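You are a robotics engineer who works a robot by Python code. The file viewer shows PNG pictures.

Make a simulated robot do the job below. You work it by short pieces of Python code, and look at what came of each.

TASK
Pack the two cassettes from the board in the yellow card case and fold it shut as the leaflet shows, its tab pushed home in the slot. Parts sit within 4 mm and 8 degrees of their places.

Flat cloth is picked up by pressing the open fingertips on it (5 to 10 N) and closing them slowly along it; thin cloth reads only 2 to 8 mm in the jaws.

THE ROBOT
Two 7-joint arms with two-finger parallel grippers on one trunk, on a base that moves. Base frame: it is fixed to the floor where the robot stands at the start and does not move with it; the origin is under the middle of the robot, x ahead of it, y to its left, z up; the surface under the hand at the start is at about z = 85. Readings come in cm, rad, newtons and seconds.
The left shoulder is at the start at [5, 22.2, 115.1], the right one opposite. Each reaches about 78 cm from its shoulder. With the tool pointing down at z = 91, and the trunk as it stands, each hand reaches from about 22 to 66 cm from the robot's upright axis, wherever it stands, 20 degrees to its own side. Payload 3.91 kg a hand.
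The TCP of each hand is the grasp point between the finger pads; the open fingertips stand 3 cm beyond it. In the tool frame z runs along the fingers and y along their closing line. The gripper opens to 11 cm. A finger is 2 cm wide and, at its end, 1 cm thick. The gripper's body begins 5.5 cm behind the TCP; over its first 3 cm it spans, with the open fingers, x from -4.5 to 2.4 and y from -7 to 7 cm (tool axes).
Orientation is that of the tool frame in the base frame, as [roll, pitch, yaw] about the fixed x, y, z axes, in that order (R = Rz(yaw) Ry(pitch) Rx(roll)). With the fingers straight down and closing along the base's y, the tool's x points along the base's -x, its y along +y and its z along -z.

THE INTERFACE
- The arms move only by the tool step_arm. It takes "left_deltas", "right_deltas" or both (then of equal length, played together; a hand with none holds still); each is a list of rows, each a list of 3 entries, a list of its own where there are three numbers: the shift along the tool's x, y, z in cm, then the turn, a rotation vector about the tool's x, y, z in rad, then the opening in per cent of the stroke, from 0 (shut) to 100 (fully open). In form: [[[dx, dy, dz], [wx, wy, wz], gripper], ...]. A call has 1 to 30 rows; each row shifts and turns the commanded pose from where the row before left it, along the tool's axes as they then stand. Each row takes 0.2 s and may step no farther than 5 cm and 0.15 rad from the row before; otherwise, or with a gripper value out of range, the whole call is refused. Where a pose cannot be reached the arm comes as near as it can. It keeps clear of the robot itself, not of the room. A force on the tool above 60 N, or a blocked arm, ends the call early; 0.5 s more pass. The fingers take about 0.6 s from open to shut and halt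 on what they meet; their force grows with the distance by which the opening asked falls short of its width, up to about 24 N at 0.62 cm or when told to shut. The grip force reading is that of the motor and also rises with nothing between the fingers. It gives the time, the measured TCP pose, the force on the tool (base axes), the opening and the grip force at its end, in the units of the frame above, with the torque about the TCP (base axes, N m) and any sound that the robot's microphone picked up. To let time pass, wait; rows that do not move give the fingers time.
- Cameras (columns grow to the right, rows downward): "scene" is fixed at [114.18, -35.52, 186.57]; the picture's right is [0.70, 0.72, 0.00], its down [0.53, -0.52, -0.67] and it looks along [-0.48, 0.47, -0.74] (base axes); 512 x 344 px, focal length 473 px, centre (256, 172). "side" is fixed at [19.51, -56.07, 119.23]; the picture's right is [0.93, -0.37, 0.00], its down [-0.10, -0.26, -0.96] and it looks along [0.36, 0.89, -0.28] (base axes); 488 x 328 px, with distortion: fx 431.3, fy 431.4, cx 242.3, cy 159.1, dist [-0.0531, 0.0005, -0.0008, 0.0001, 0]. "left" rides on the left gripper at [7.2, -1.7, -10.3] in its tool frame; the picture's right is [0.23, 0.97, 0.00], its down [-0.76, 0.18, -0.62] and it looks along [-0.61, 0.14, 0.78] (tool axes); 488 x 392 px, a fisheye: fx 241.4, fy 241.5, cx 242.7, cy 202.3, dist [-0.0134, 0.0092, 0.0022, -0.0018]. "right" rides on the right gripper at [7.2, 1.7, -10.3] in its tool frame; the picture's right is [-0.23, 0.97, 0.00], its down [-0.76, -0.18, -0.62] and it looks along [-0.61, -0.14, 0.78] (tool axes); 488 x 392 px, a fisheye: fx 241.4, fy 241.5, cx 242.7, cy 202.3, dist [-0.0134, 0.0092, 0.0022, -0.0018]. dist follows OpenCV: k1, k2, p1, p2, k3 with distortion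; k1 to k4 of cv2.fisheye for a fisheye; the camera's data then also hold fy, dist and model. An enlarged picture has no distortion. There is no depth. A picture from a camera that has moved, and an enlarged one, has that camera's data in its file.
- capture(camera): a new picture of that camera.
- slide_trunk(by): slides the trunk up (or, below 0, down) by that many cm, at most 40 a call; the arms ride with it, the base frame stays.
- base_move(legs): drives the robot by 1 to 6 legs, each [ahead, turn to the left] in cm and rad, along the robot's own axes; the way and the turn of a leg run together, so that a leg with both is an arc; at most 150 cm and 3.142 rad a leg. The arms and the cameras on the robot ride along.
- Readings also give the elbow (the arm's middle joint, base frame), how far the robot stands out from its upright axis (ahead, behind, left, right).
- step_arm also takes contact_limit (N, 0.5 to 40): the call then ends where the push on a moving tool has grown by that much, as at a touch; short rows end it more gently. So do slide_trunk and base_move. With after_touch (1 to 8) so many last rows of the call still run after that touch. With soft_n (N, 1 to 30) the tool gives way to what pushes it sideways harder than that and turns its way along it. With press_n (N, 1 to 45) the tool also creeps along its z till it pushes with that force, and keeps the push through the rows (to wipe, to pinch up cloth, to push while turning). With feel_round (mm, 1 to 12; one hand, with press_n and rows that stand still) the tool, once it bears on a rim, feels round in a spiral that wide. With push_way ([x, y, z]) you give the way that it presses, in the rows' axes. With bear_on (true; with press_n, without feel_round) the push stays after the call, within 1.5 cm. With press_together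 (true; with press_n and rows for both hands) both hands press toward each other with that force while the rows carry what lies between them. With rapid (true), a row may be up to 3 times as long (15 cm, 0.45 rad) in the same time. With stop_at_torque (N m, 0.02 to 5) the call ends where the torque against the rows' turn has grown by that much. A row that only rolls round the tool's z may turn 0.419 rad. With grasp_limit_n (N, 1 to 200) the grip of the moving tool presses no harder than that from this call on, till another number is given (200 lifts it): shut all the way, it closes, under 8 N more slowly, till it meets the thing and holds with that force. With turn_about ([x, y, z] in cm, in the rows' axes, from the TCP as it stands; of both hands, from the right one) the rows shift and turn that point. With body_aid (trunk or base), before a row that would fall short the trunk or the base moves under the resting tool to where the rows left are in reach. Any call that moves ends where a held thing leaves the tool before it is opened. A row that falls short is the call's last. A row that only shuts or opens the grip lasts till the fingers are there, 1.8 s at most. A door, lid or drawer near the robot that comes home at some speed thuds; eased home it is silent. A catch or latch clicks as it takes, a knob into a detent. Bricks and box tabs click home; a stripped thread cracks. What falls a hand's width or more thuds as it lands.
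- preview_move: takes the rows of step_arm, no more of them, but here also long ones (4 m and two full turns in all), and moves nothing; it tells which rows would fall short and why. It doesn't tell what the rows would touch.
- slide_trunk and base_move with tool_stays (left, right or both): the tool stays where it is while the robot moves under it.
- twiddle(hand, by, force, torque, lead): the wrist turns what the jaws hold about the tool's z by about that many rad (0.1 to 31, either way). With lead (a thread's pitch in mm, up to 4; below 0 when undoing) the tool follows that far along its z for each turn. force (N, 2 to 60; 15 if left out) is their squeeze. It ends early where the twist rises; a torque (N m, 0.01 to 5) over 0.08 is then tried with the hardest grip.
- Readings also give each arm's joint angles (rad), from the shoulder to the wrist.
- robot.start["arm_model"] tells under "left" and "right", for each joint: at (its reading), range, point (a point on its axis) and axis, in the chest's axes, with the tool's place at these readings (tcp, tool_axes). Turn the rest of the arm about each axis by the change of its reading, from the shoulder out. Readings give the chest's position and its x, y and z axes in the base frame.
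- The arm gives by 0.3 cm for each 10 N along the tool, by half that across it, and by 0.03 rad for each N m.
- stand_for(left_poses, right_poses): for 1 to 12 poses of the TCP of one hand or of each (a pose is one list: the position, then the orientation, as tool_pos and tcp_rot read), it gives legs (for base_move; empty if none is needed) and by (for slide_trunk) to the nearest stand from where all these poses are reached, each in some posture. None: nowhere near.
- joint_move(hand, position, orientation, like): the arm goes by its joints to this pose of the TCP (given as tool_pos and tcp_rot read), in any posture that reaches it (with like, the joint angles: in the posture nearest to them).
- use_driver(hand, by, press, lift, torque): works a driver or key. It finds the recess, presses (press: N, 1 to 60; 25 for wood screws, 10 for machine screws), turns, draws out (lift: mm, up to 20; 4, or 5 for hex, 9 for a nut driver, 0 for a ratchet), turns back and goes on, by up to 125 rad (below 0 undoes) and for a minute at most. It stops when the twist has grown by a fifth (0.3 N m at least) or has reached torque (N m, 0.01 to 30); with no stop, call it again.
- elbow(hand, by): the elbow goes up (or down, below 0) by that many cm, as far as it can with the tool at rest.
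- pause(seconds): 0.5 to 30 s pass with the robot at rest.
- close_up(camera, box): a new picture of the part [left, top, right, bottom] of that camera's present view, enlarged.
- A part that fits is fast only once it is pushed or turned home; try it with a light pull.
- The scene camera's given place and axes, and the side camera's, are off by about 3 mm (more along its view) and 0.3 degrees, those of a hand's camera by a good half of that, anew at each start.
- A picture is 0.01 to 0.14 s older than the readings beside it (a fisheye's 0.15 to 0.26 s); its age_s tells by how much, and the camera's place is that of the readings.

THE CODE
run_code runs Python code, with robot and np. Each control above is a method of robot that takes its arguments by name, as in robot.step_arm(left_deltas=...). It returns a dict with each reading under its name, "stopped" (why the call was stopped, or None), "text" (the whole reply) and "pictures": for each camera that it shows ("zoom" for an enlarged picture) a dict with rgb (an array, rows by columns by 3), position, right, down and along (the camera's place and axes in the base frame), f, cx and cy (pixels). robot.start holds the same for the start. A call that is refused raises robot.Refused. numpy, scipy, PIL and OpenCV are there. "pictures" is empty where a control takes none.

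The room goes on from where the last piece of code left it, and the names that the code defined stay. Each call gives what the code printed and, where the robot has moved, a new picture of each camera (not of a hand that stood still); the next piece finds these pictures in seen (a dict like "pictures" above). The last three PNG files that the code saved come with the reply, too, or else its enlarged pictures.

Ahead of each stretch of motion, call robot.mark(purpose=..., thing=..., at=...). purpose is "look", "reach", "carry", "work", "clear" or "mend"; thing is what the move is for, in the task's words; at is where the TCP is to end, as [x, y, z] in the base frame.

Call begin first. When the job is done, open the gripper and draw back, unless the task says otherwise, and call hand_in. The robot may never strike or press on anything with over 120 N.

Request:
begin()

```text
The code runs in /workdir/runs/start0.
time: 0.0
left_tool_pos: [40.23, 33.07, 111.38]
left_tcp_rot: [-3.14, -0.001, -3.141]
left_force: [-0.4, -0.3, -0.5]
left_moment: [0.01, -0.01, 0.03]
left_finger_gap: 10.99
left_finger_force: 0.1
left_joint angles: [-0.412, 2.218, 0.548, 1.785, 2.154, -1.491, 0.499]
left_elbow: [13.98, 45.2, 131.89]
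right_tool_pos: [40.28, 0.45, 117.15]
right_tcp_rot: [3.141, 0.0, -3.141]
right_force: [-0.3, 0.4, -0.1]
right_moment: [0.0, 0.02, -0.01]
right_finger_gap: 11.05
right_finger_force: 0.0
right_joint angles: [1.88, 0.161, -1.255, 1.424, -1.3, 1.962, -1.775]
right_elbow: [33.14, -25.1, 124.59]
trunk travel left (down, up): [-39.3, 9.0]
robot x, y, heading: [0.09, 0.04, 0.002]
stands out: [44.8, 29.3, 52.7, 31.6]
chest position: [0.07, 0.04, 115.18]
chest axes: [[1.0, 0.0, 0.0], [0.0, 1.0, 0.0], [0.0, 0.0, 1.0]]
at 0 s; pictures: scene, right, left, side
```

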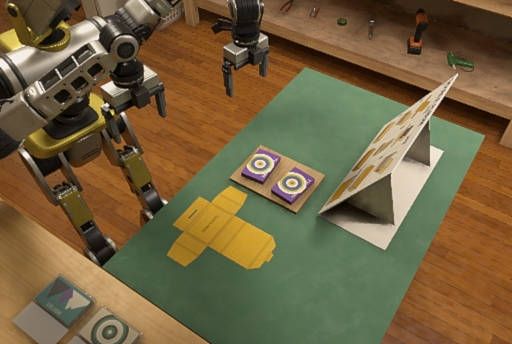

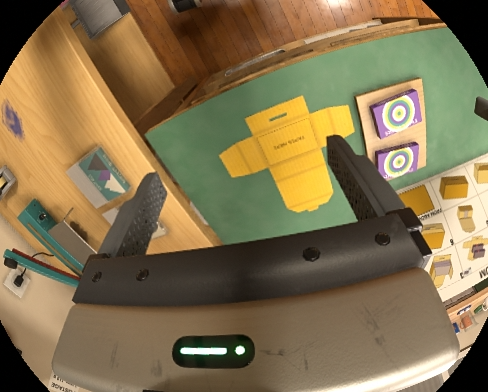

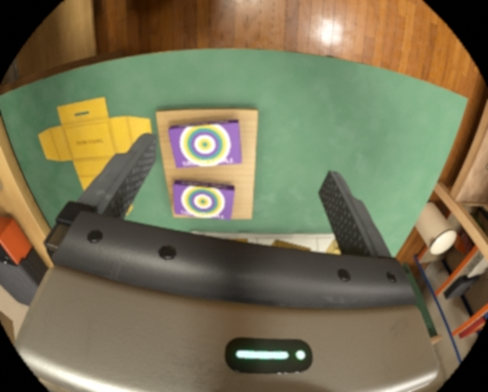

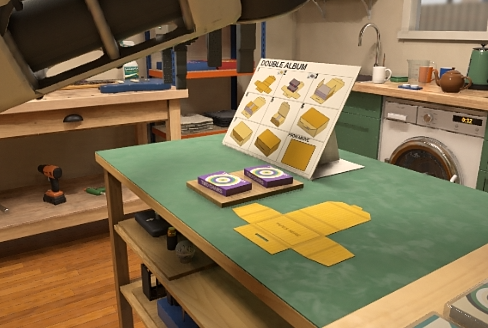

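```python
r=robot.close_up(camera="side", box=[215,50,370,185])
print(r['text'])
print(robot.start.keys())
for k,v in robot.start['pictures'].items():
    print(k,{a:(b if a!='rgb' else b.shape) for a,b in v.items()})
print(robot.start['arm_model'])
```

```text
2.41 times; it has an f, cx and cy of its own
dict_keys(['stopped', 'text', 'time', 'left_tool_pos', 'left_tcp_rot', 'left_force', 'left_moment', 'left_finger_gap', 'left_finger_force', 'left_joint angles', 'left_elbow', 'right_tool_pos', 'right_tcp_rot', 'right_force', 'right_moment', 'right_finger_gap', 'right_finger_force', 'right_joint angles', 'right_elbow', 'trunk travel left (down, up)', 'robot x, y, heading', 'stands out', 'chest position', 'chest axes', 'pictures', 'arm_model'])
scene {'position': array([114.18, -35.52, 186.57]), 'right': array([0.6956, 0.7184, 0.    ]), 'down': array([ 0.5343, -0.5174, -0.6684]), 'along': array([-0.4802,  0.465 , -0.7438]), 'f': 472.6, 'cx': 256.0, 'cy': 172.0, 'age_s': 0.088, 'rgb': (344, 512, 3)}
right {'position': array([ 33.05,   2.21, 127.52]), 'right': array([ 2.265e-01,  9.740e-01, -1.000e-04]), 'down': array([ 0.7616, -0.177 ,  0.6234]), 'along': array([ 0.6072, -0.1412, -0.7819]), 'f': 241.4, 'cx': 242.7, 'cy': 202.3, 'fy': 241.5, 'dist': array([-0.0134,  0.0092,  0.0022, -0.0018]), 'model': 'fisheye', 'age_s': 0.231, 'rgb': (392, 488, 3)}
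left {'position': array([ 32.98,  31.25, 121.72]), 'right': array([-0.2264,  0.974 ,  0.001 ]), 'down': array([0.7614, 0.1763, 0.6239]), 'along': array([ 0.6075,  0.1421, -0.7815]), 'f': 241.4, 'cx': 242.7, 'cy': 202.3, 'fy': 241.5, 'dist': array([-0.0134,  0.0092,  0.0022, -0.0018]), 'model': 'fisheye', 'age_s': 0.237, 'rgb': (392, 488, 3)}
side {'position': array([ 19.51, -56.07, 119.23]), 'right': array([ 0.9287, -0.3709,  0.    ]), 'down': array([-0.1026, -0.2569, -0.961 ]), 'along': array([ 0.3565,  0.8924, -0.2767]), 'f': 431.3, 'cx': 242.3, 'cy': 159.1, 'fy': 431.4, 'dist': array([-0.0531,  0.0005, -0.0008,  0.0001,  0.    ]), 'model': 'radial', 'age_s': 0.088, 'rgb': (328, 488, 3)}
{'left': {'at': [-0.41277, 2.21884, 0.54821, 1.78512, 2.15356, -1.49034, 0.49899], 'range': [[-1.15192, 2.96706], [-0.40143, 2.56563], [-2.56563, 2.56563], [0.03491, 2.51327], [-2.86234, 2.86234], [-2.00713, 2.00713], [-3.00197, 3.00197]], 'point': [[5.0, 15.78, 0.0], [5.0, 22.22, 0.0], [7.16, 29.34, 4.94], [14.1, 45.32, 16.53], [23.05, 42.35, 16.89], [40.19, 33.01, 15.32], [40.19, 33.01, 9.82]], 'axis': [[0.0, -1.0, 0.0], [0.916, 0.0, -0.4011], [-0.2421, -0.7972, -0.553], [0.2044, 0.5152, -0.8323], [-0.8752, 0.477, 0.0803], [-0.4785, -0.8781, 0.0002], [0.0, 0.0002, 1.0]], 'slides': [False, False, False, False, False, False, False], 'tcp': [40.19, 33.01, -3.68], 'tool_axes': [[-1.0, -0.0001, 0.0], [-0.0001, 1.0, -0.0002], [0.0, -0.0002, -1.0]]}, 'right': {'at': [1.8792, 0.15987, -1.25507, 1.42384, -1.30062, 1.96245, -1.77483], 'range': [[-1.15192, 2.96706], [-0.40143, 2.56563], [-2.56563, 2.56563], [0.03491, 2.51327], [-2.86234, 2.86234], [-2.00713, 2.00713], [-3.00197, 3.00197]], 'point': [[5.0, -15.78, 0.0], [5.0, -22.22, 0.0], [13.4, -23.64, 2.68], [33.09, -25.08, 9.6], [36.67, -17.33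, 13.61], [40.33, 0.39, 21.09], [40.33, 0.4, 15.59]], 'axis': [[0.0, -1.0, 0.0], [0.3035, 0.0, -0.9528], [0.9407, -0.1591, 0.2996], [-0.3356, -0.3065, 0.8908], [0.1871, 0.9051, 0.3819], [-0.9793, 0.2023, 0.0003], [-0.0002, 0.0003, -1.0]], 'slides': [False, False, False, False, False, False, False], 'tcp': [40.32, 0.4, 2.09], 'tool_axes': [[-1.0, -0.0004, 0.0002], [-0.0004, 1.0, 0.0003], [-0.0002, 0.0003, -1.0]]}}
at 0 s; pictures: 002_zoom.png
```

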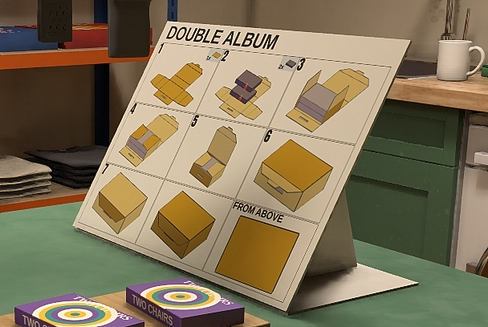

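```python
from PIL import Image
import cv2
def zoom(cam,box,name=None,scale=2):
    r=robot.close_up(camera=cam, box=box)
    p=r['pictures']['zoom']
    if name:
        im=Image.fromarray(p['rgb'])
        im=im.resize((im.width*scale,im.height*scale),Image.LANCZOS)
        im.save(name)
    return p
z1=zoom('side',[248,64,312,107],'a.png')
z2=zoom('side',[290,68,354,111],'b.png')
z3=zoom('side',[234,88,298,131],'c.png')
```

```text
at 0 s; pictures: a.png, b.png, c.png
```

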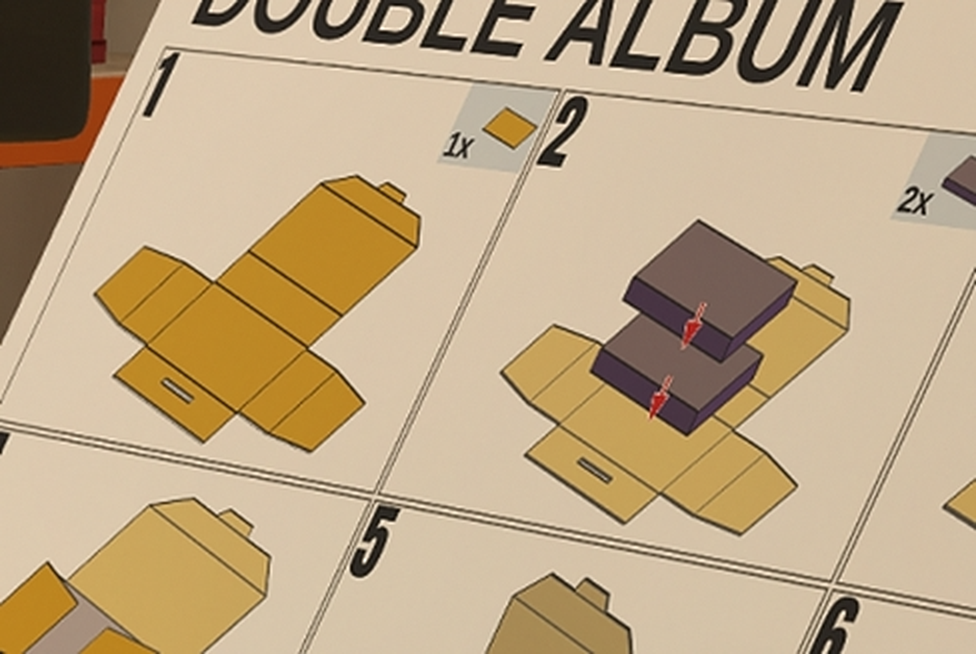

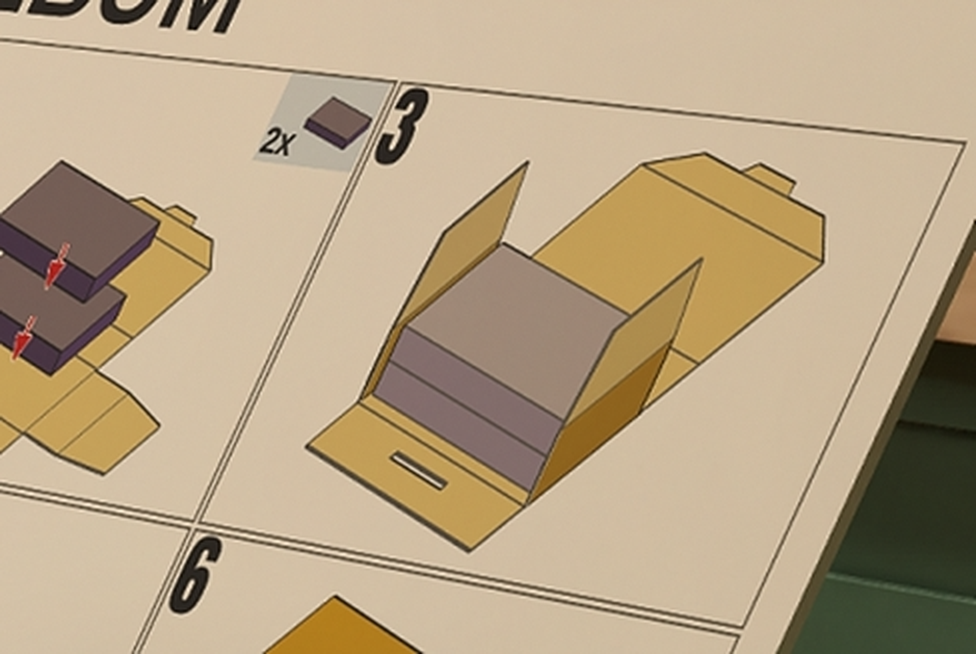

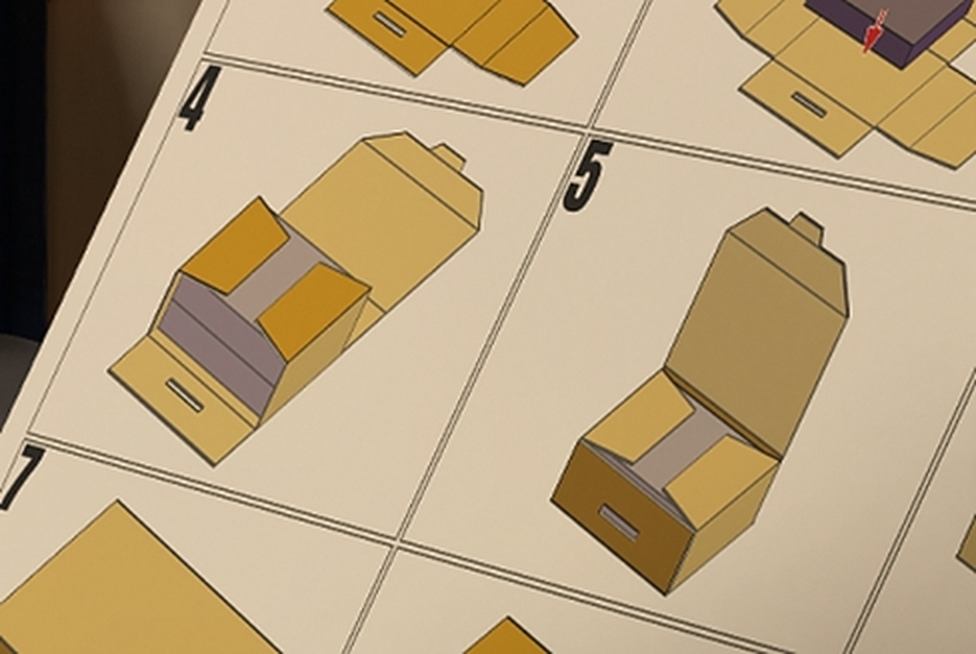

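```python
z4=zoom('side',[280,98,344,141],'a.png')
z5=zoom('side',[224,116,288,159],'b.png')
z6=zoom('side',[268,130,332,178],'c.png')
```

```text
at 0 s; pictures: a.png, b.png, c.png
```

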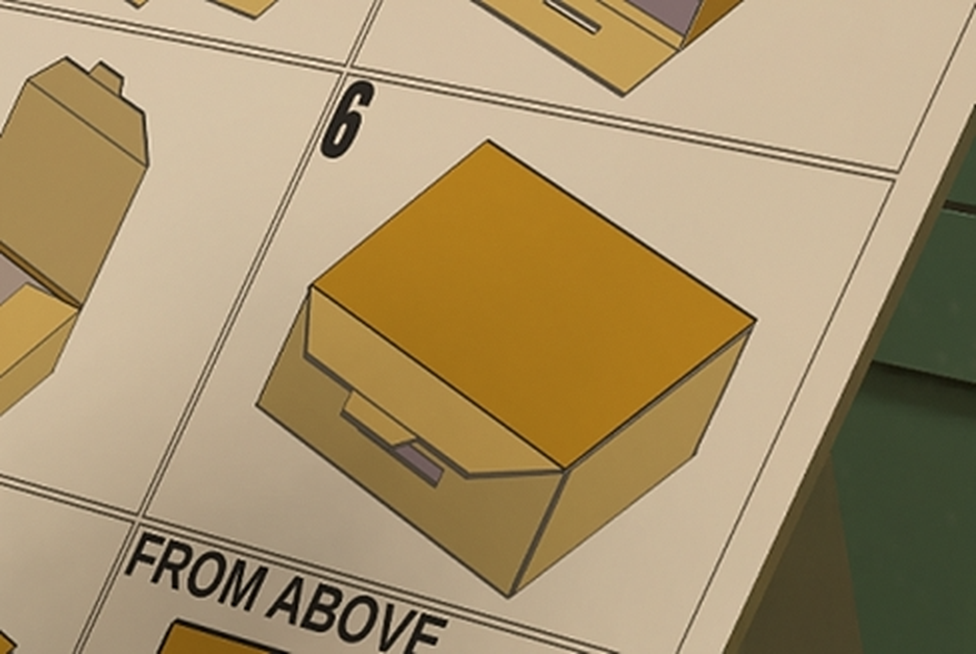

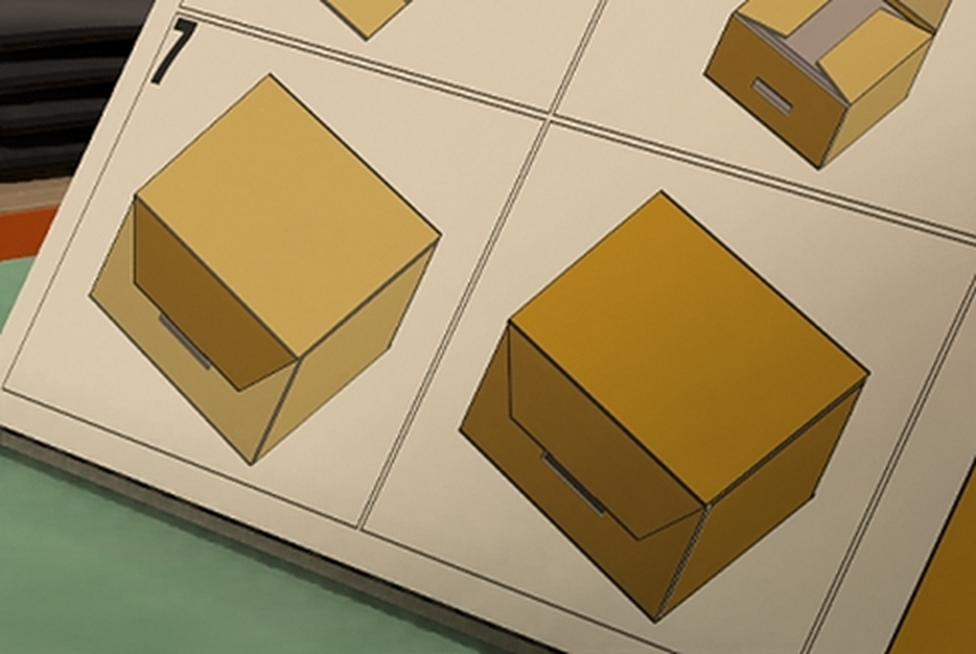

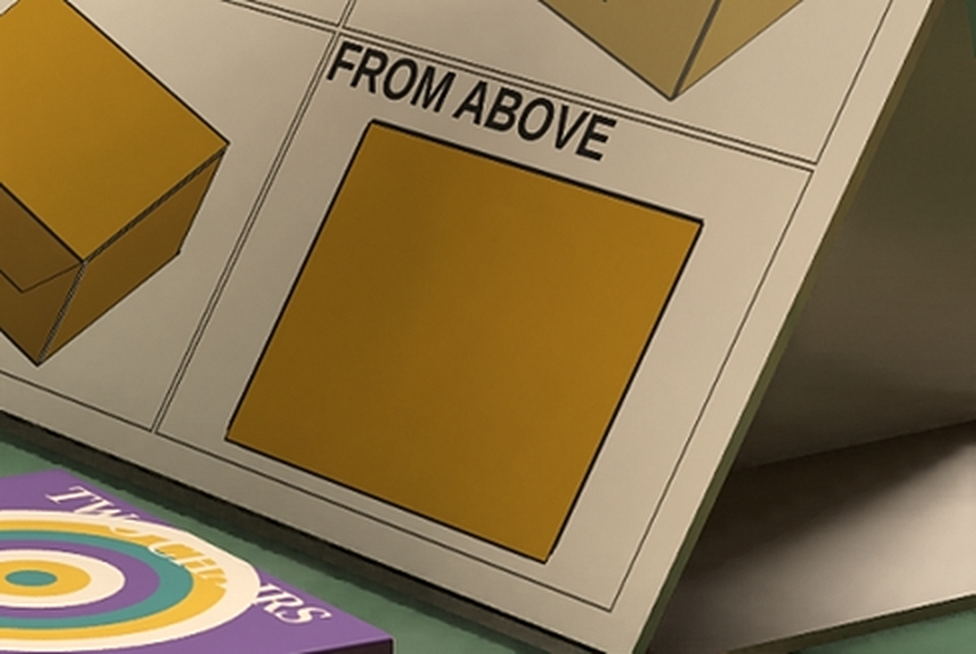

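```python
zs1=zoom('scene',[155,178,290,278],'a.png')
zs2=zoom('side',[222,180,382,280],'b.png')
zs3=zoom('right',[210,85,365,220],'c.png')
```

```text
at 0 s; pictures: a.png, b.png, c.png
```

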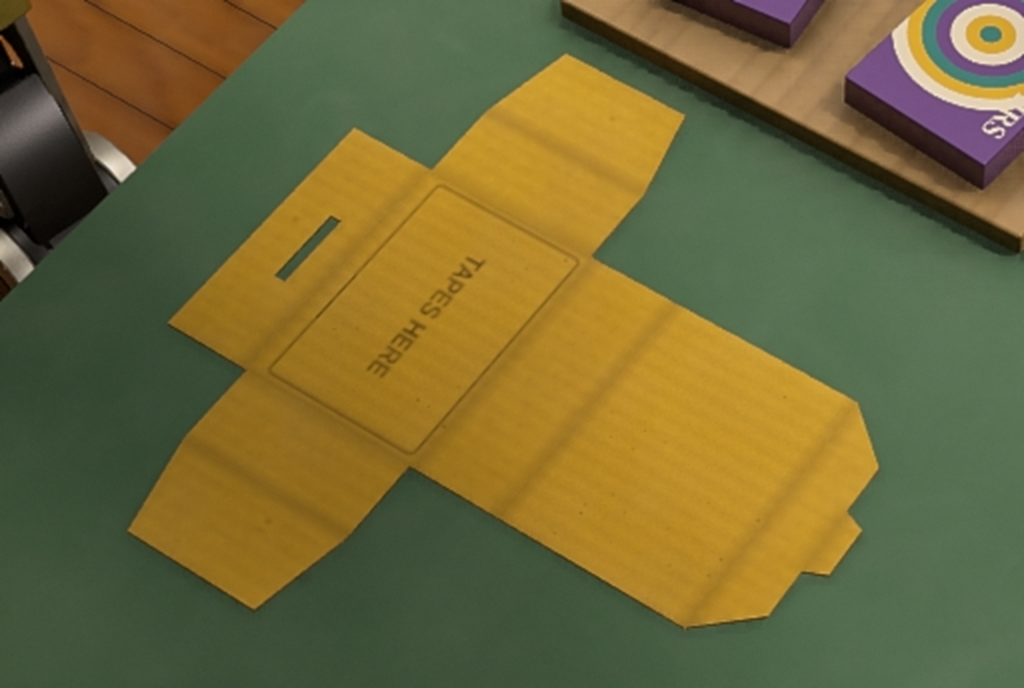

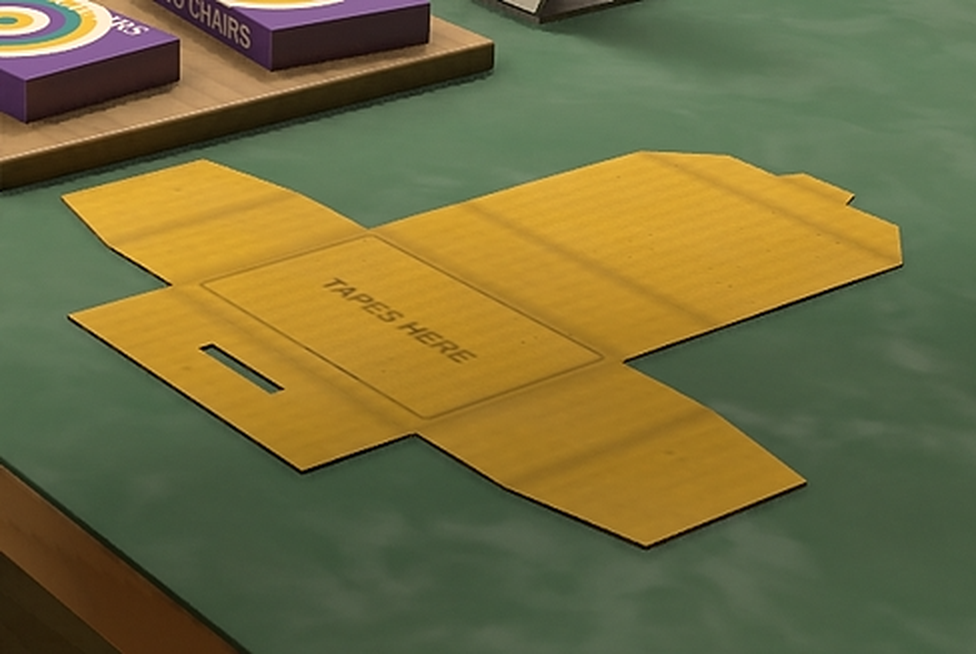

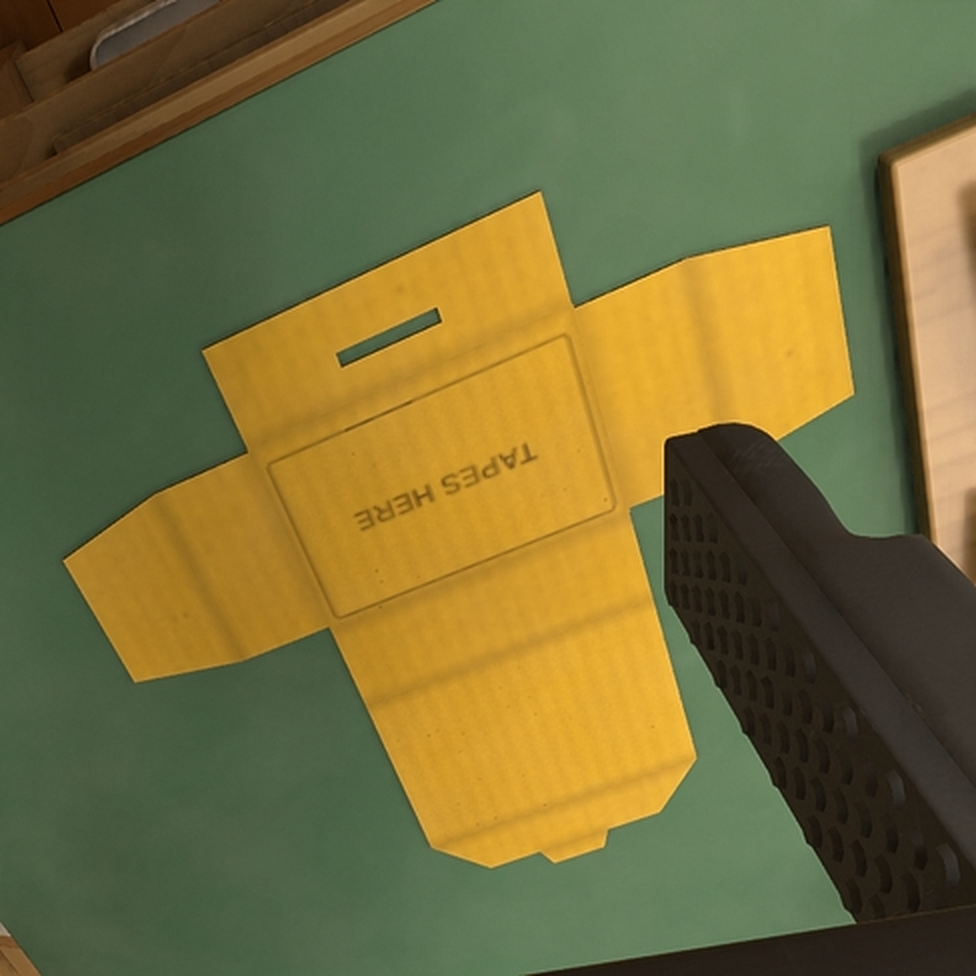

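```python
def ray(p,u,v,s=1):
    # u,v pixel coords in picture scaled by s
    u=(u+0.5)/s-0.5; v=(v+0.5)/s-0.5
    fx=p['f']; fy=p.get('fy',p['f'])
    x=(u-p['cx'])/fx; y=(v-p['cy'])/fy
    m=p.get('model')
    if m=='fisheye':
        td=np.hypot(x,y); k=p['dist']; t=td
        for _ in range(20):
            t=td/(1+k[0]*t**2+k[1]*t**4+k[2]*t**6+k[3]*t**8)
        d=np.array([np.sin(t)*x/td,np.sin(t)*y/td,np.cos(t)])
    elif m=='radial':
        K=np.array([[fx,0,p['cx']],[0,fy,p['cy']],[0,0,1]])
        q=cv2.undistortPoints(np.array([[[u,v]]],float),K,np.array(p['dist']))[0,0]
        d=np.array([q[0],q[1],1])
    else:
        d=np.array([x,y,1])
    D=d[0]*np.array(p['right'])+d[1]*np.array(p['down'])+d[2]*np.array(p['along'])
    return np.array(p['position'],float),D/np.linalg.norm(D)
def proj(p,X,s=1):
    X=np.atleast_2d(np.array(X,float))-np.array(p['position'])
    c=np.stack([X@np.array(p['right']),X@np.array(p['down']),X@np.array(p['along'])],1)
    fx=p['f']; fy=p.get('fy',p['f']); m=p.get('model')
    if m=='fisheye':
        r=np.hypot(c[:,0],c[:,1]); t=np.arctan2(r,c[:,2]); k=p['dist']
        td=t*(1+k[0]*t**2+k[1]*t**4+k[2]*t**6+k[3]*t**8)
        x=td*c[:,0]/r; y=td*c[:,1]/r
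    elif m=='radial':
        x0=c[:,0]/c[:,2]; y0=c[:,1]/c[:,2]; k=p['dist']; r2=x0**2+y0**2
        g=1+k[0]*r2+k[1]*r2**2+k[4]*r2**3
        x=x0*g+2*k[2]*x0*y0+k[3]*(r2+2*x0**2); y=y0*g+k[2]*(r2+2*y0**2)+2*k[3]*x0*y0
    else:
        x=c[:,0]/c[:,2]; y=c[:,1]/c[:,2]
    u=x*fx+p['cx']; v=y*fy+p['cy']
    return np.stack([(u+0.5)*s-0.5,(v+0.5)*s-0.5],1)
def onz(p,u,v,z,s=1):
    o,d=ray(p,u,v,s); t=(z-o[2])/d[2]; return o+t*d
def tri(rays):
    A=np.zeros((3,3)); b=np.zeros(3)
    for o,d in rays:
        M=np.eye(3)-np.outer(d,d); A+=M; b+=M@o
    X=np.linalg.solve(A,b)
    return X,[np.linalg.norm(np.cross(X-o,d)) for o,d in rays]
np.set_printoptions(precision=2,suppress=True,linewidth=160)
for z in (zs1,zs2,zs3): print({a:(b if a!='rgb' else b.shape) for a,b in z.items()})
pts={
'frontL':[(355,128),(68,316),(541,191)],
'frontR':[(167,323),(302,470),(202,351)],
'baseFL':[(432,170),(168,286),(574,308)],
'baseFR':[(247,370),(416,433),(248,453)],
'baseBL':[(593,257),(369,228),(631,508)],
'baseBR':[(410,466),(624,360),(330,627)],
'LflapF':[(567,54),(62,196),(829,227)],
'LflapB':[(685,116),(204,159),(854,393)],
'RflapF':[(128,530),(647,546),(64,561)],
'RflapB':[(255,609),(807,482),(135,682)],
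'lidL':[(858,403),(642,151),(696,759)],
'lidR':[(686,628),(902,264),(433,847)],
'lipL':[(879,467),(727,155),(661,812)],
'lipR':[(768,616),(899,226),(491,868)],
'tabL':[(861,531),(805,173),(604,847)],
'tabR':[(829,575),(854,195),(555,863)],
'slot1':[(332,215),(198,346),(438,307)],
'slot2':[(341,220),(215,343),(442,321)],
'slot3':[(275,276),(268,394),(336,352)],
'slot4':[(285,281),(286,390),(341,367)],
}
for k,v in pts.items():
    X,e=tri([ray(z,*q,s=2) for z,q in zip((zs1,zs2,zs3),v)])
    print(k,X,np.array(e),[onz(z,*q,85.1,s=2)[:2] for z,q in zip((zs1,zs2,zs3),v)])
```

```text
{'position': array([114.18, -35.52, 186.57]), 'right': array([0.7 , 0.72, 0.  ]), 'down': array([ 0.53, -0.52, -0.67]), 'along': array([-0.48,  0.47, -0.74]), 'f': 1625.6, 'cx': 371.2, 'cy': -20.6, 'age_s': 0.088, 'rgb': (344, 512, 3)}
{'position': array([ 19.51, -56.07, 119.23]), 'right': array([ 0.93, -0.37,  0.  ]), 'down': array([-0.1 , -0.26, -0.96]), 'along': array([ 0.36,  0.89, -0.28]), 'f': 1302.4, 'cx': 61.6, 'cy': -52.5, 'age_s': 0.088, 'rgb': (327, 488, 3)}
{'position': array([ 33.05,   2.21, 127.52]), 'right': array([ 0.23,  0.97, -0.  ]), 'down': array([ 0.76, -0.18,  0.62]), 'along': array([ 0.61, -0.14, -0.78]), 'f': 639.6, 'cx': 95.1, 'cy': 406.2, 'age_s': 0.231, 'rgb': (488, 488, 3)}
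frontL [44.52 10.38 85.62] [0.23 0.27 0.07] [array([44.39, 10.42]), array([44.81, 11.81]), array([44.74, 10.48])]
frontR [46.91 -0.71 85.6 ] [0.3  0.28 0.08] [array([46.79, -0.83]), array([47.27,  0.53]), array([47.13, -0.68])]
baseFL [48.21 11.24 85.58] [0.27 0.36 0.12] [array([48.16, 11.25]), array([48.46, 12.68]), array([48.5 , 11.31])]
baseFR [50.69  0.09 85.56] [0.27 0.26 0.03] [array([50.62,  0.02]), array([51.09,  1.25]), array([50.91,  0.09])]
baseBL [55.79 12.91 85.57] [0.26 0.28 0.06] [array([55.78, 12.95]), array([56.33, 14.41]), array([56.01, 12.98])]
baseBR [58.2   1.73 85.56] [0.27 0.25 0.08] [array([58.16,  1.67]), array([58.86,  2.99]), array([58.39,  1.75])]
LflapF [47.55 18.97 85.66] [0.21 0.28 0.09] [array([47.41, 19.13]), array([47.92, 20.68]), array([47.81, 19.13])]
LflapB [53.2  20.21 85.63] [0.24 0.3  0.08] [array([53.14, 20.35]), array([53.72, 21.97]), array([53.46, 20.35])]
RflapF [53.23 -7.28 85.53] [0.29 0.24 0.08] [array([53.15, -7.44]), array([53.69, -6.28]), array([53.44, -7.3 ])]
RflapB [58.92 -6.04 85.48] [0.28 0.27 0.05] [array([58.92, -6.17]), array([59.45, -5.04]), array([59.1 , -6.09])]
lidL [67.64 15.39 85.55] [0.23 0.31 0.15] [array([67.68, 15.5 ]), array([68.39, 16.93]), array([67.93, 15.38])]
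lidR [70.05  4.39 85.44] [0.27 0.31 0.11] [array([70.14,  4.32]), array([70.75,  5.57]), array([70.21,  4.35])]
lipL [70.15 13.97 85.55] [0.24 0.31 0.13] [array([70.2 , 14.04]), array([70.95, 15.49]), array([70.46, 13.98])]
lipR [71.75  6.74 85.51] [0.25 0.31 0.13] [array([71.82,  6.74]), array([72.58,  8.09]), array([71.99,  6.69])]
tabL [71.61 11.57 85.55] [0.25 0.3  0.13] [array([71.65, 11.62]), array([72.49, 13.08]), array([71.89, 11.56])]
tabR [72.07  9.48 85.5 ] [0.25 0.31 0.12] [array([72.14,  9.49]), array([72.85, 10.82]), array([72.34,  9.45])]
slot1 [47.26  6.97 85.65] [0.27 0.28 0.03] [array([47.15,  6.97]), array([47.66,  8.46]), array([47.48,  7.04])]
slot2 [47.75  7.04 85.66] [0.23 0.22 0.02] [array([47.58,  7.07]), array([48.2 ,  8.46]), array([47.95,  7.12])]
slot3 [47.95  3.59 85.57] [0.3  0.31 0.04] [array([47.91,  3.52]), array([48.28,  4.89]), array([48.16,  3.61])]
slot4 [48.48  3.66 85.59] [0.24 0.24 0.03] [array([48.37,  3.65]), array([48.86,  4.92]), array([48.69,  3.69])]
at 0 s; pictures: none, as the robot has not moved
```

```python
zc1=zoom('scene',[225,140,330,215],'a.png')
zc2=zoom('side',[182,145,308,225],'b.png')
zc3=zoom('left',[145,100,270,230],'c.png')
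```

```text
at 0 s; pictures: a.png, b.png, c.png
```

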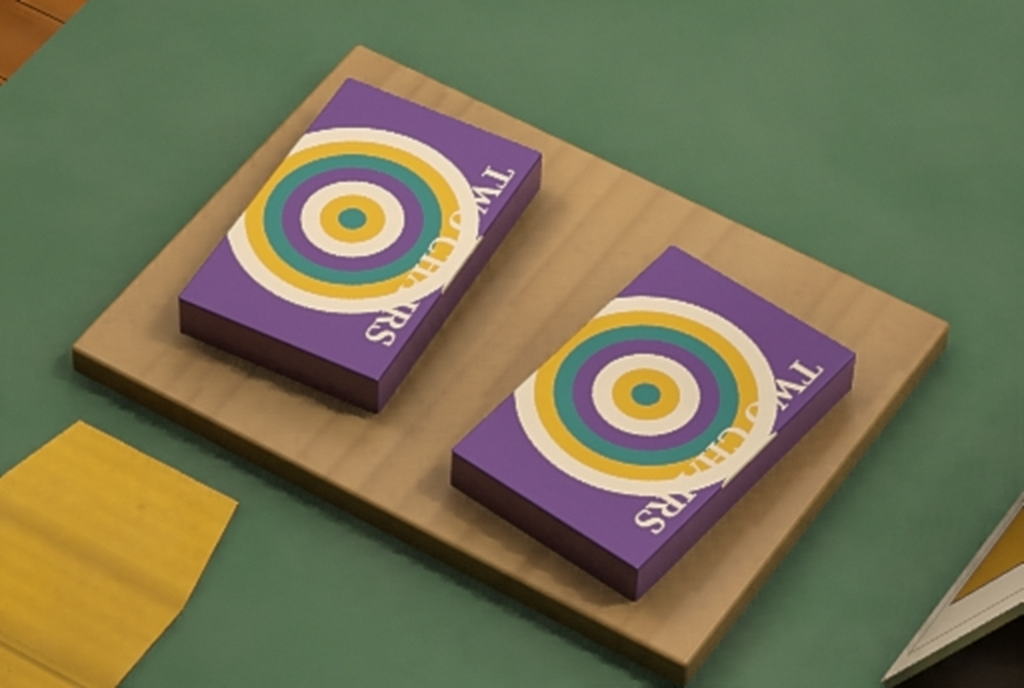

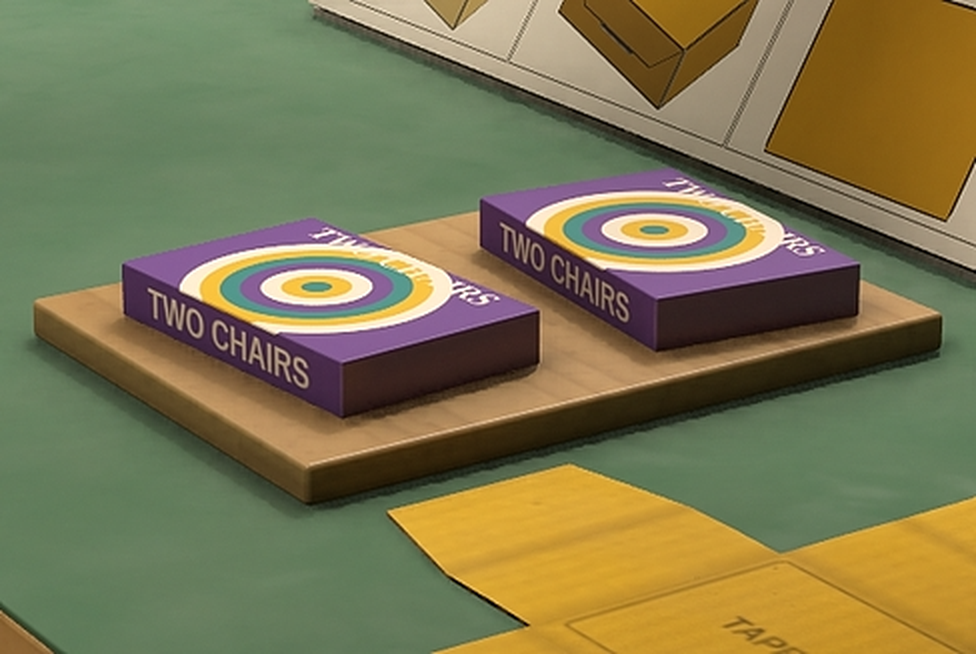

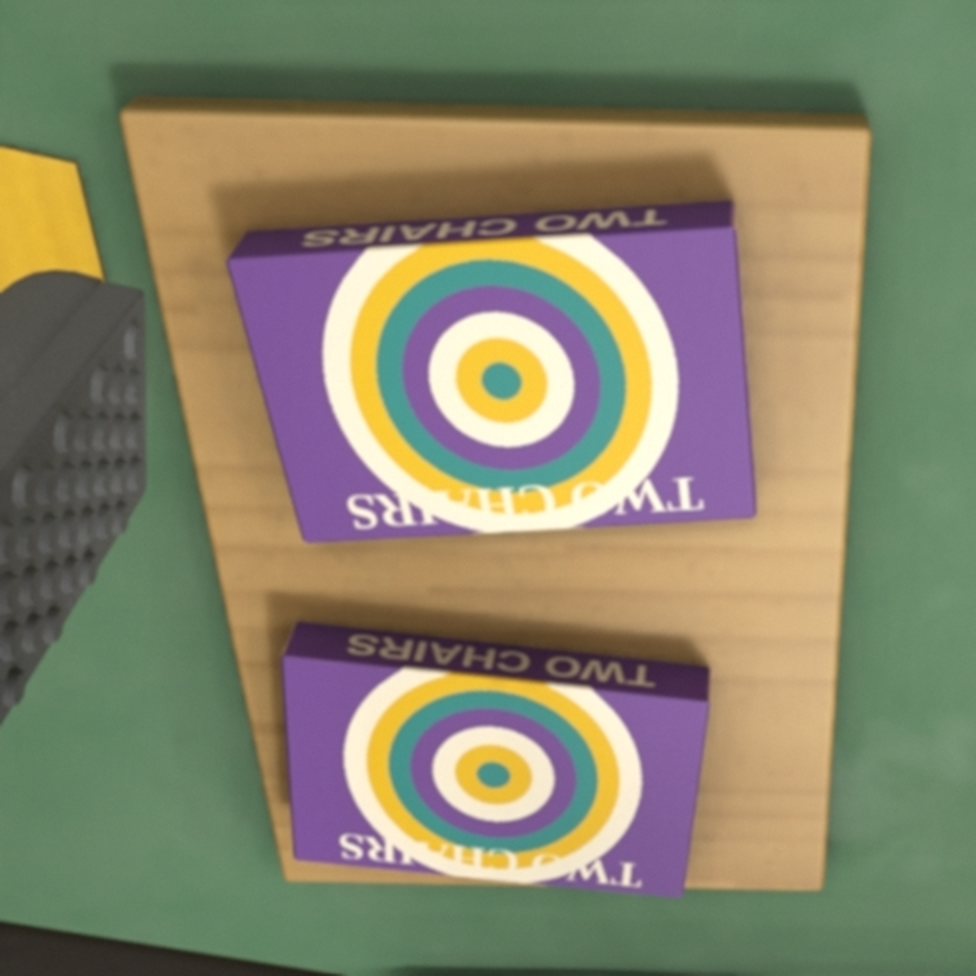

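```python
cp={
'A_FL':[(348,79),(122,263),(735,226)],
'A_FR':[(178,298),(342,363),(229,260)],
'A_BL':[(541,152),(313,218),(756,516)],
'A_BR':[(379,380),(540,311),(304,542)],
'B_FL':[(671,245),(480,199),(708,702)],
'B_FR':[(451,451),(658,298),(284,656)],
'B_BL':[(856,353),(667,169),(683,897)],
'B_BR':[(638,569),(860,264),(294,859)],
'bd_FL':[(358,44),(35,298),(871,130)],
'bd_FR':[(73,347),(309,466),(121,111)],
'bd_BR':[(687,667),(942,314),(285,881)],
'A_c':[(352,218),(317,287),(502,380)],
'B_c':[(646,394),(654,230),(493,774)],
}
CP={}
for k,v in cp.items():
    X,e=tri([ray(z,*q,s=2) for z,q in zip((zc1,zc2,zc3),v)])
    CP[k]=X
    print(k,X,np.array(e),[onz(z,*q,X[2],s=2)[:2] for z,q in zip((zc1,zc2,zc3),v)])
for k,v in {'A_FRb':[(180,334),(343,417)],'A_BRb':[(378,412),(539,362)],'bd_FRb':[(73,368),(309,503)]}.items():
    print(k,tri([ray(z,*q,s=2) for z,q in zip((zc1,zc2),v)]))
for c in 'AB':
    a=CP[c+'_FL']-CP[c+'_FR']; b=CP[c+'_BL']-CP[c+'_BR']; d=CP[c+'_BL']-CP[c+'_FL']; e=CP[c+'_BR']-CP[c+'_FR']
    print(c,[np.linalg.norm(q) for q in (a,b,d,e)],[np.degrees(np.arctan2(q[1],q[0])) for q in (a,b,d,e)],sum(CP[c+s] for s in('_FL','_FR','_BL','_BR'))/4)
e1=zoom('side',[300,235,365,275],'a.png')
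e2=zoom('side',[225,205,300,260],'b.png')
e3=zoom('side',[315,190,380,235],'c.png')
```

```text
A_FL [44.63 33.37 88.34] [0.28 0.27 0.13] [array([44.86, 33.06]), array([44.55, 33.92]), array([44.75, 33.45])]
A_FR [47.76 23.13 88.29] [0.29 0.26 0.15] [array([47.94, 22.8 ]), array([47.72, 23.63]), array([47.88, 23.22])]
A_BL [51.2  35.37 88.38] [0.23 0.23 0.08] [array([51.41, 35.12]), array([51.15, 35.84]), array([51.28, 35.4 ])]
A_BR [54.35 25.11 88.3 ] [0.23 0.23 0.07] [array([54.55, 24.88]), array([54.32, 25.55]), array([54.42, 25.13])]
B_FL [56.71 35.4  88.35] [0.24 0.25 0.08] [array([56.92, 35.16]), array([56.66, 35.85]), array([56.8 , 35.42])]
B_FR [57.8  24.76 88.3 ] [0.28 0.25 0.07] [array([58.  , 24.46]), array([57.87, 25.32]), array([57.84, 24.82])]
B_BL [63.52 36.17 88.32] [0.27 0.3  0.07] [array([63.78, 35.94]), array([63.48, 36.72]), array([63.6 , 36.13])]
B_BR [64.63 25.42 88.29] [0.25 0.26 0.02] [array([64.86, 25.19]), array([64.68, 25.94]), array([64.65, 25.4 ])]
bd_FL [42.59 35.83 86.74] [0.26 0.25 0.12] [array([42.81, 35.53]), array([42.51, 36.34]), array([42.69, 35.9 ])]
bd_FR [45.84 20.44 86.59] [0.29 0.26 0.12] [array([46.03, 20.13]), array([45.83, 20.97]), array([45.91, 20.53])]
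bd_BR [67.18 24.9  86.56] [0.28 0.29 0.03] [array([67.43, 24.65]), array([67.23, 25.46]), array([67.21, 24.89])]
A_c [49.13 29.13 88.4 ] [0.24 0.23 0.1 ] [array([49.32, 28.87]), array([49.09, 29.57]), array([49.22, 29.18])]
B_c [60.31 30.38 88.38] [0.24 0.25 0.03] [array([60.53, 30.17]), array([60.32, 30.88]), array([60.35, 30.37])]
A_FRb (array([47.73, 23.01, 86.74]), [np.float64(0.29177215012901575), np.float64(0.29177215012899477)])
A_BRb (array([54.29, 25.11, 86.76]), [np.float64(0.22465683201059017), np.float64(0.22465683201060296)])
bd_FRb (array([45.77, 20.29, 85.64]), [np.float64(0.24748626722073525), np.float64(0.24748626722071496)])
A [np.float64(10.711775473270704), np.float64(10.728271969432704), np.float64(6.861090216284944), np.float64(6.882015056349825)] [np.float64(106.96902149858798), np.float64(107.08124054149489), np.float64(16.903518019265153), np.float64(16.76828254064713)] [49.48 29.25 88.33]
B [np.float64(10.698411182066522), np.float64(10.8079953355197), np.float64(6.8541798599055355), np.float64(6.866587234394395)] [np.float64(95.84303912160668), np.float64(95.91034051033913), np.float64(6.428746025168347), np.float64(5.5129870123213)] [60.66 30.44 88.31]
at 0 s; pictures: a.png, b.png, c.png
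```

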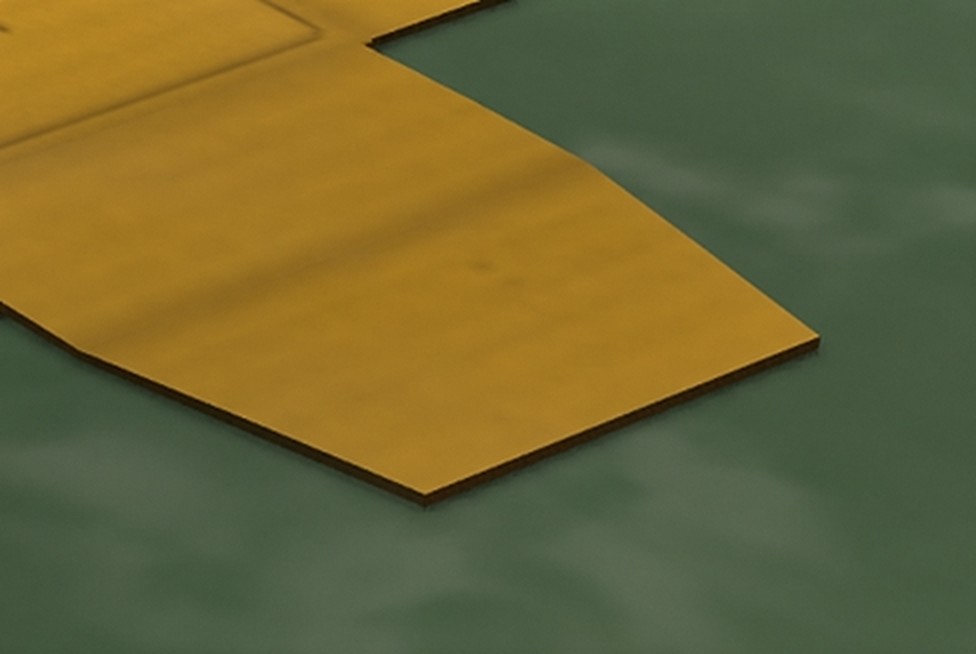

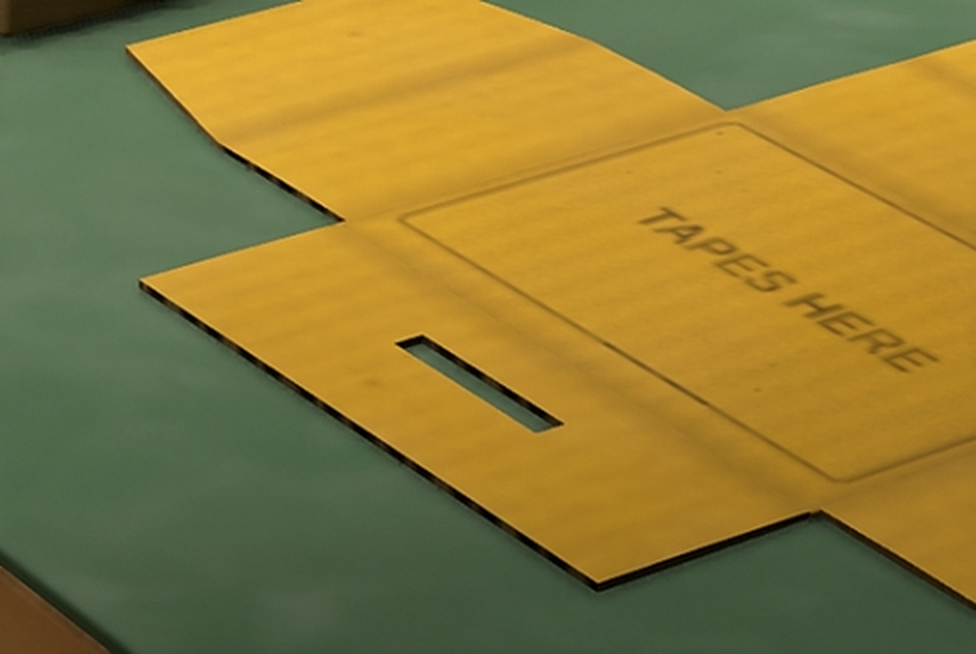

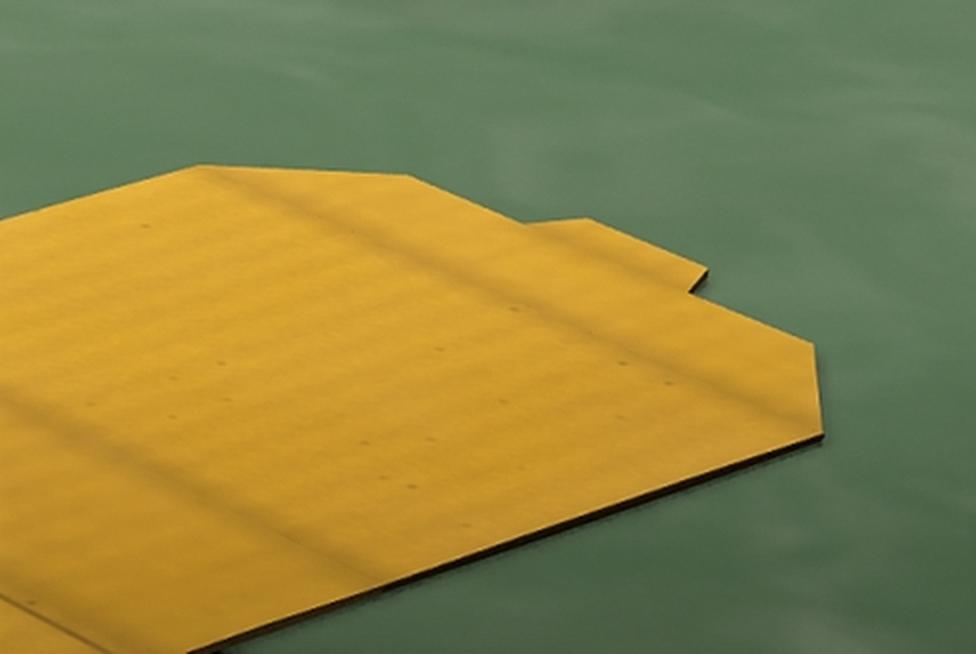

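```python
f1=zoom('side',[140,25,215,100],'a.png')
f2=zoom('scene',[205,10,290,105],'b.png')
f3=zoom('scene',[90,55,180,135],'c.png')
```

```text
at 0 s; pictures: a.png, b.png, c.png
```

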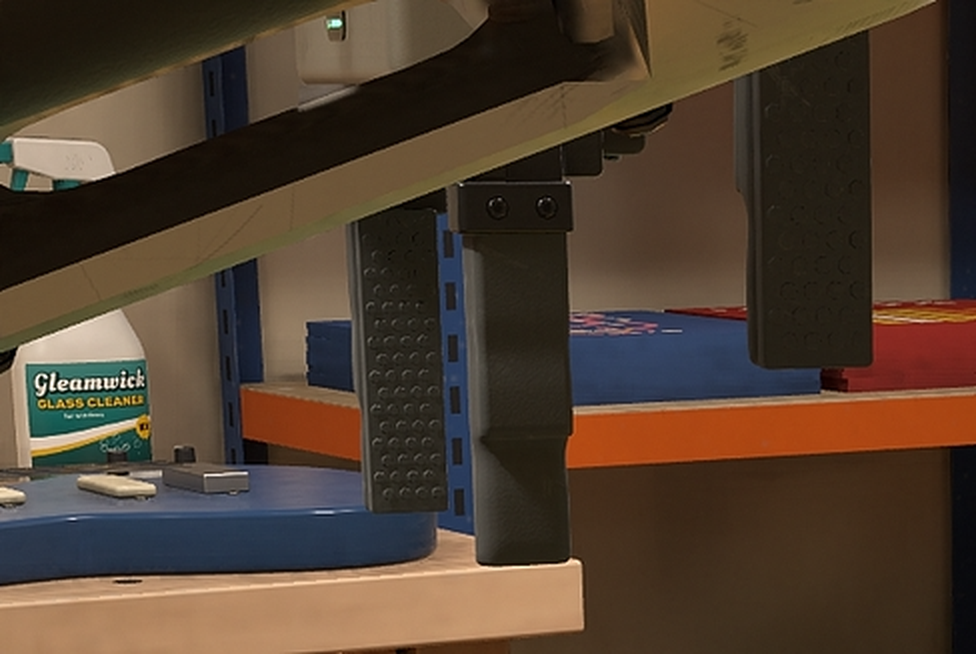

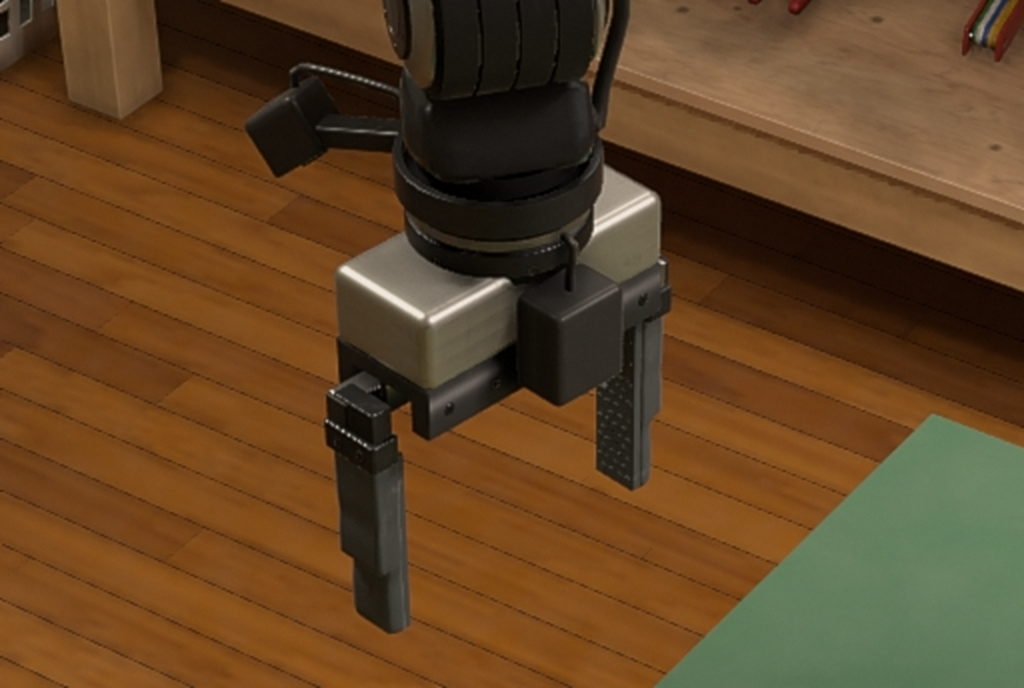

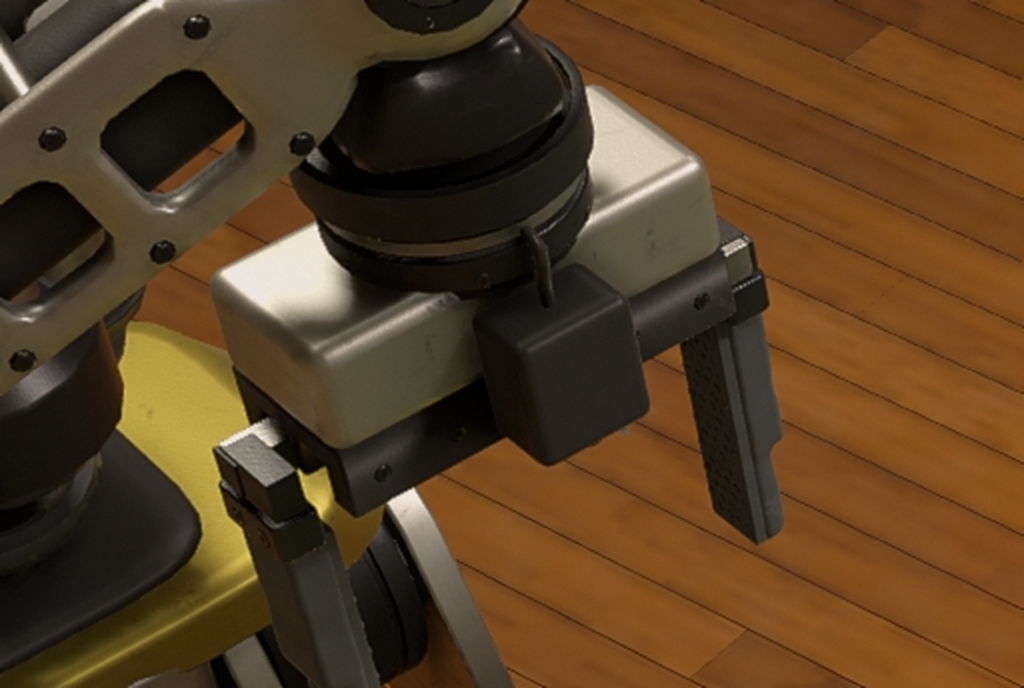

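```python
f4=zoom('right',[95,160,185,260],'a.png')
f5=zoom('right',[315,125,415,225],'b.png')
f6=zoom('side',[195,5,275,85],'c.png')
```

```text
at 0 s; pictures: a.png, b.png, c.png
```

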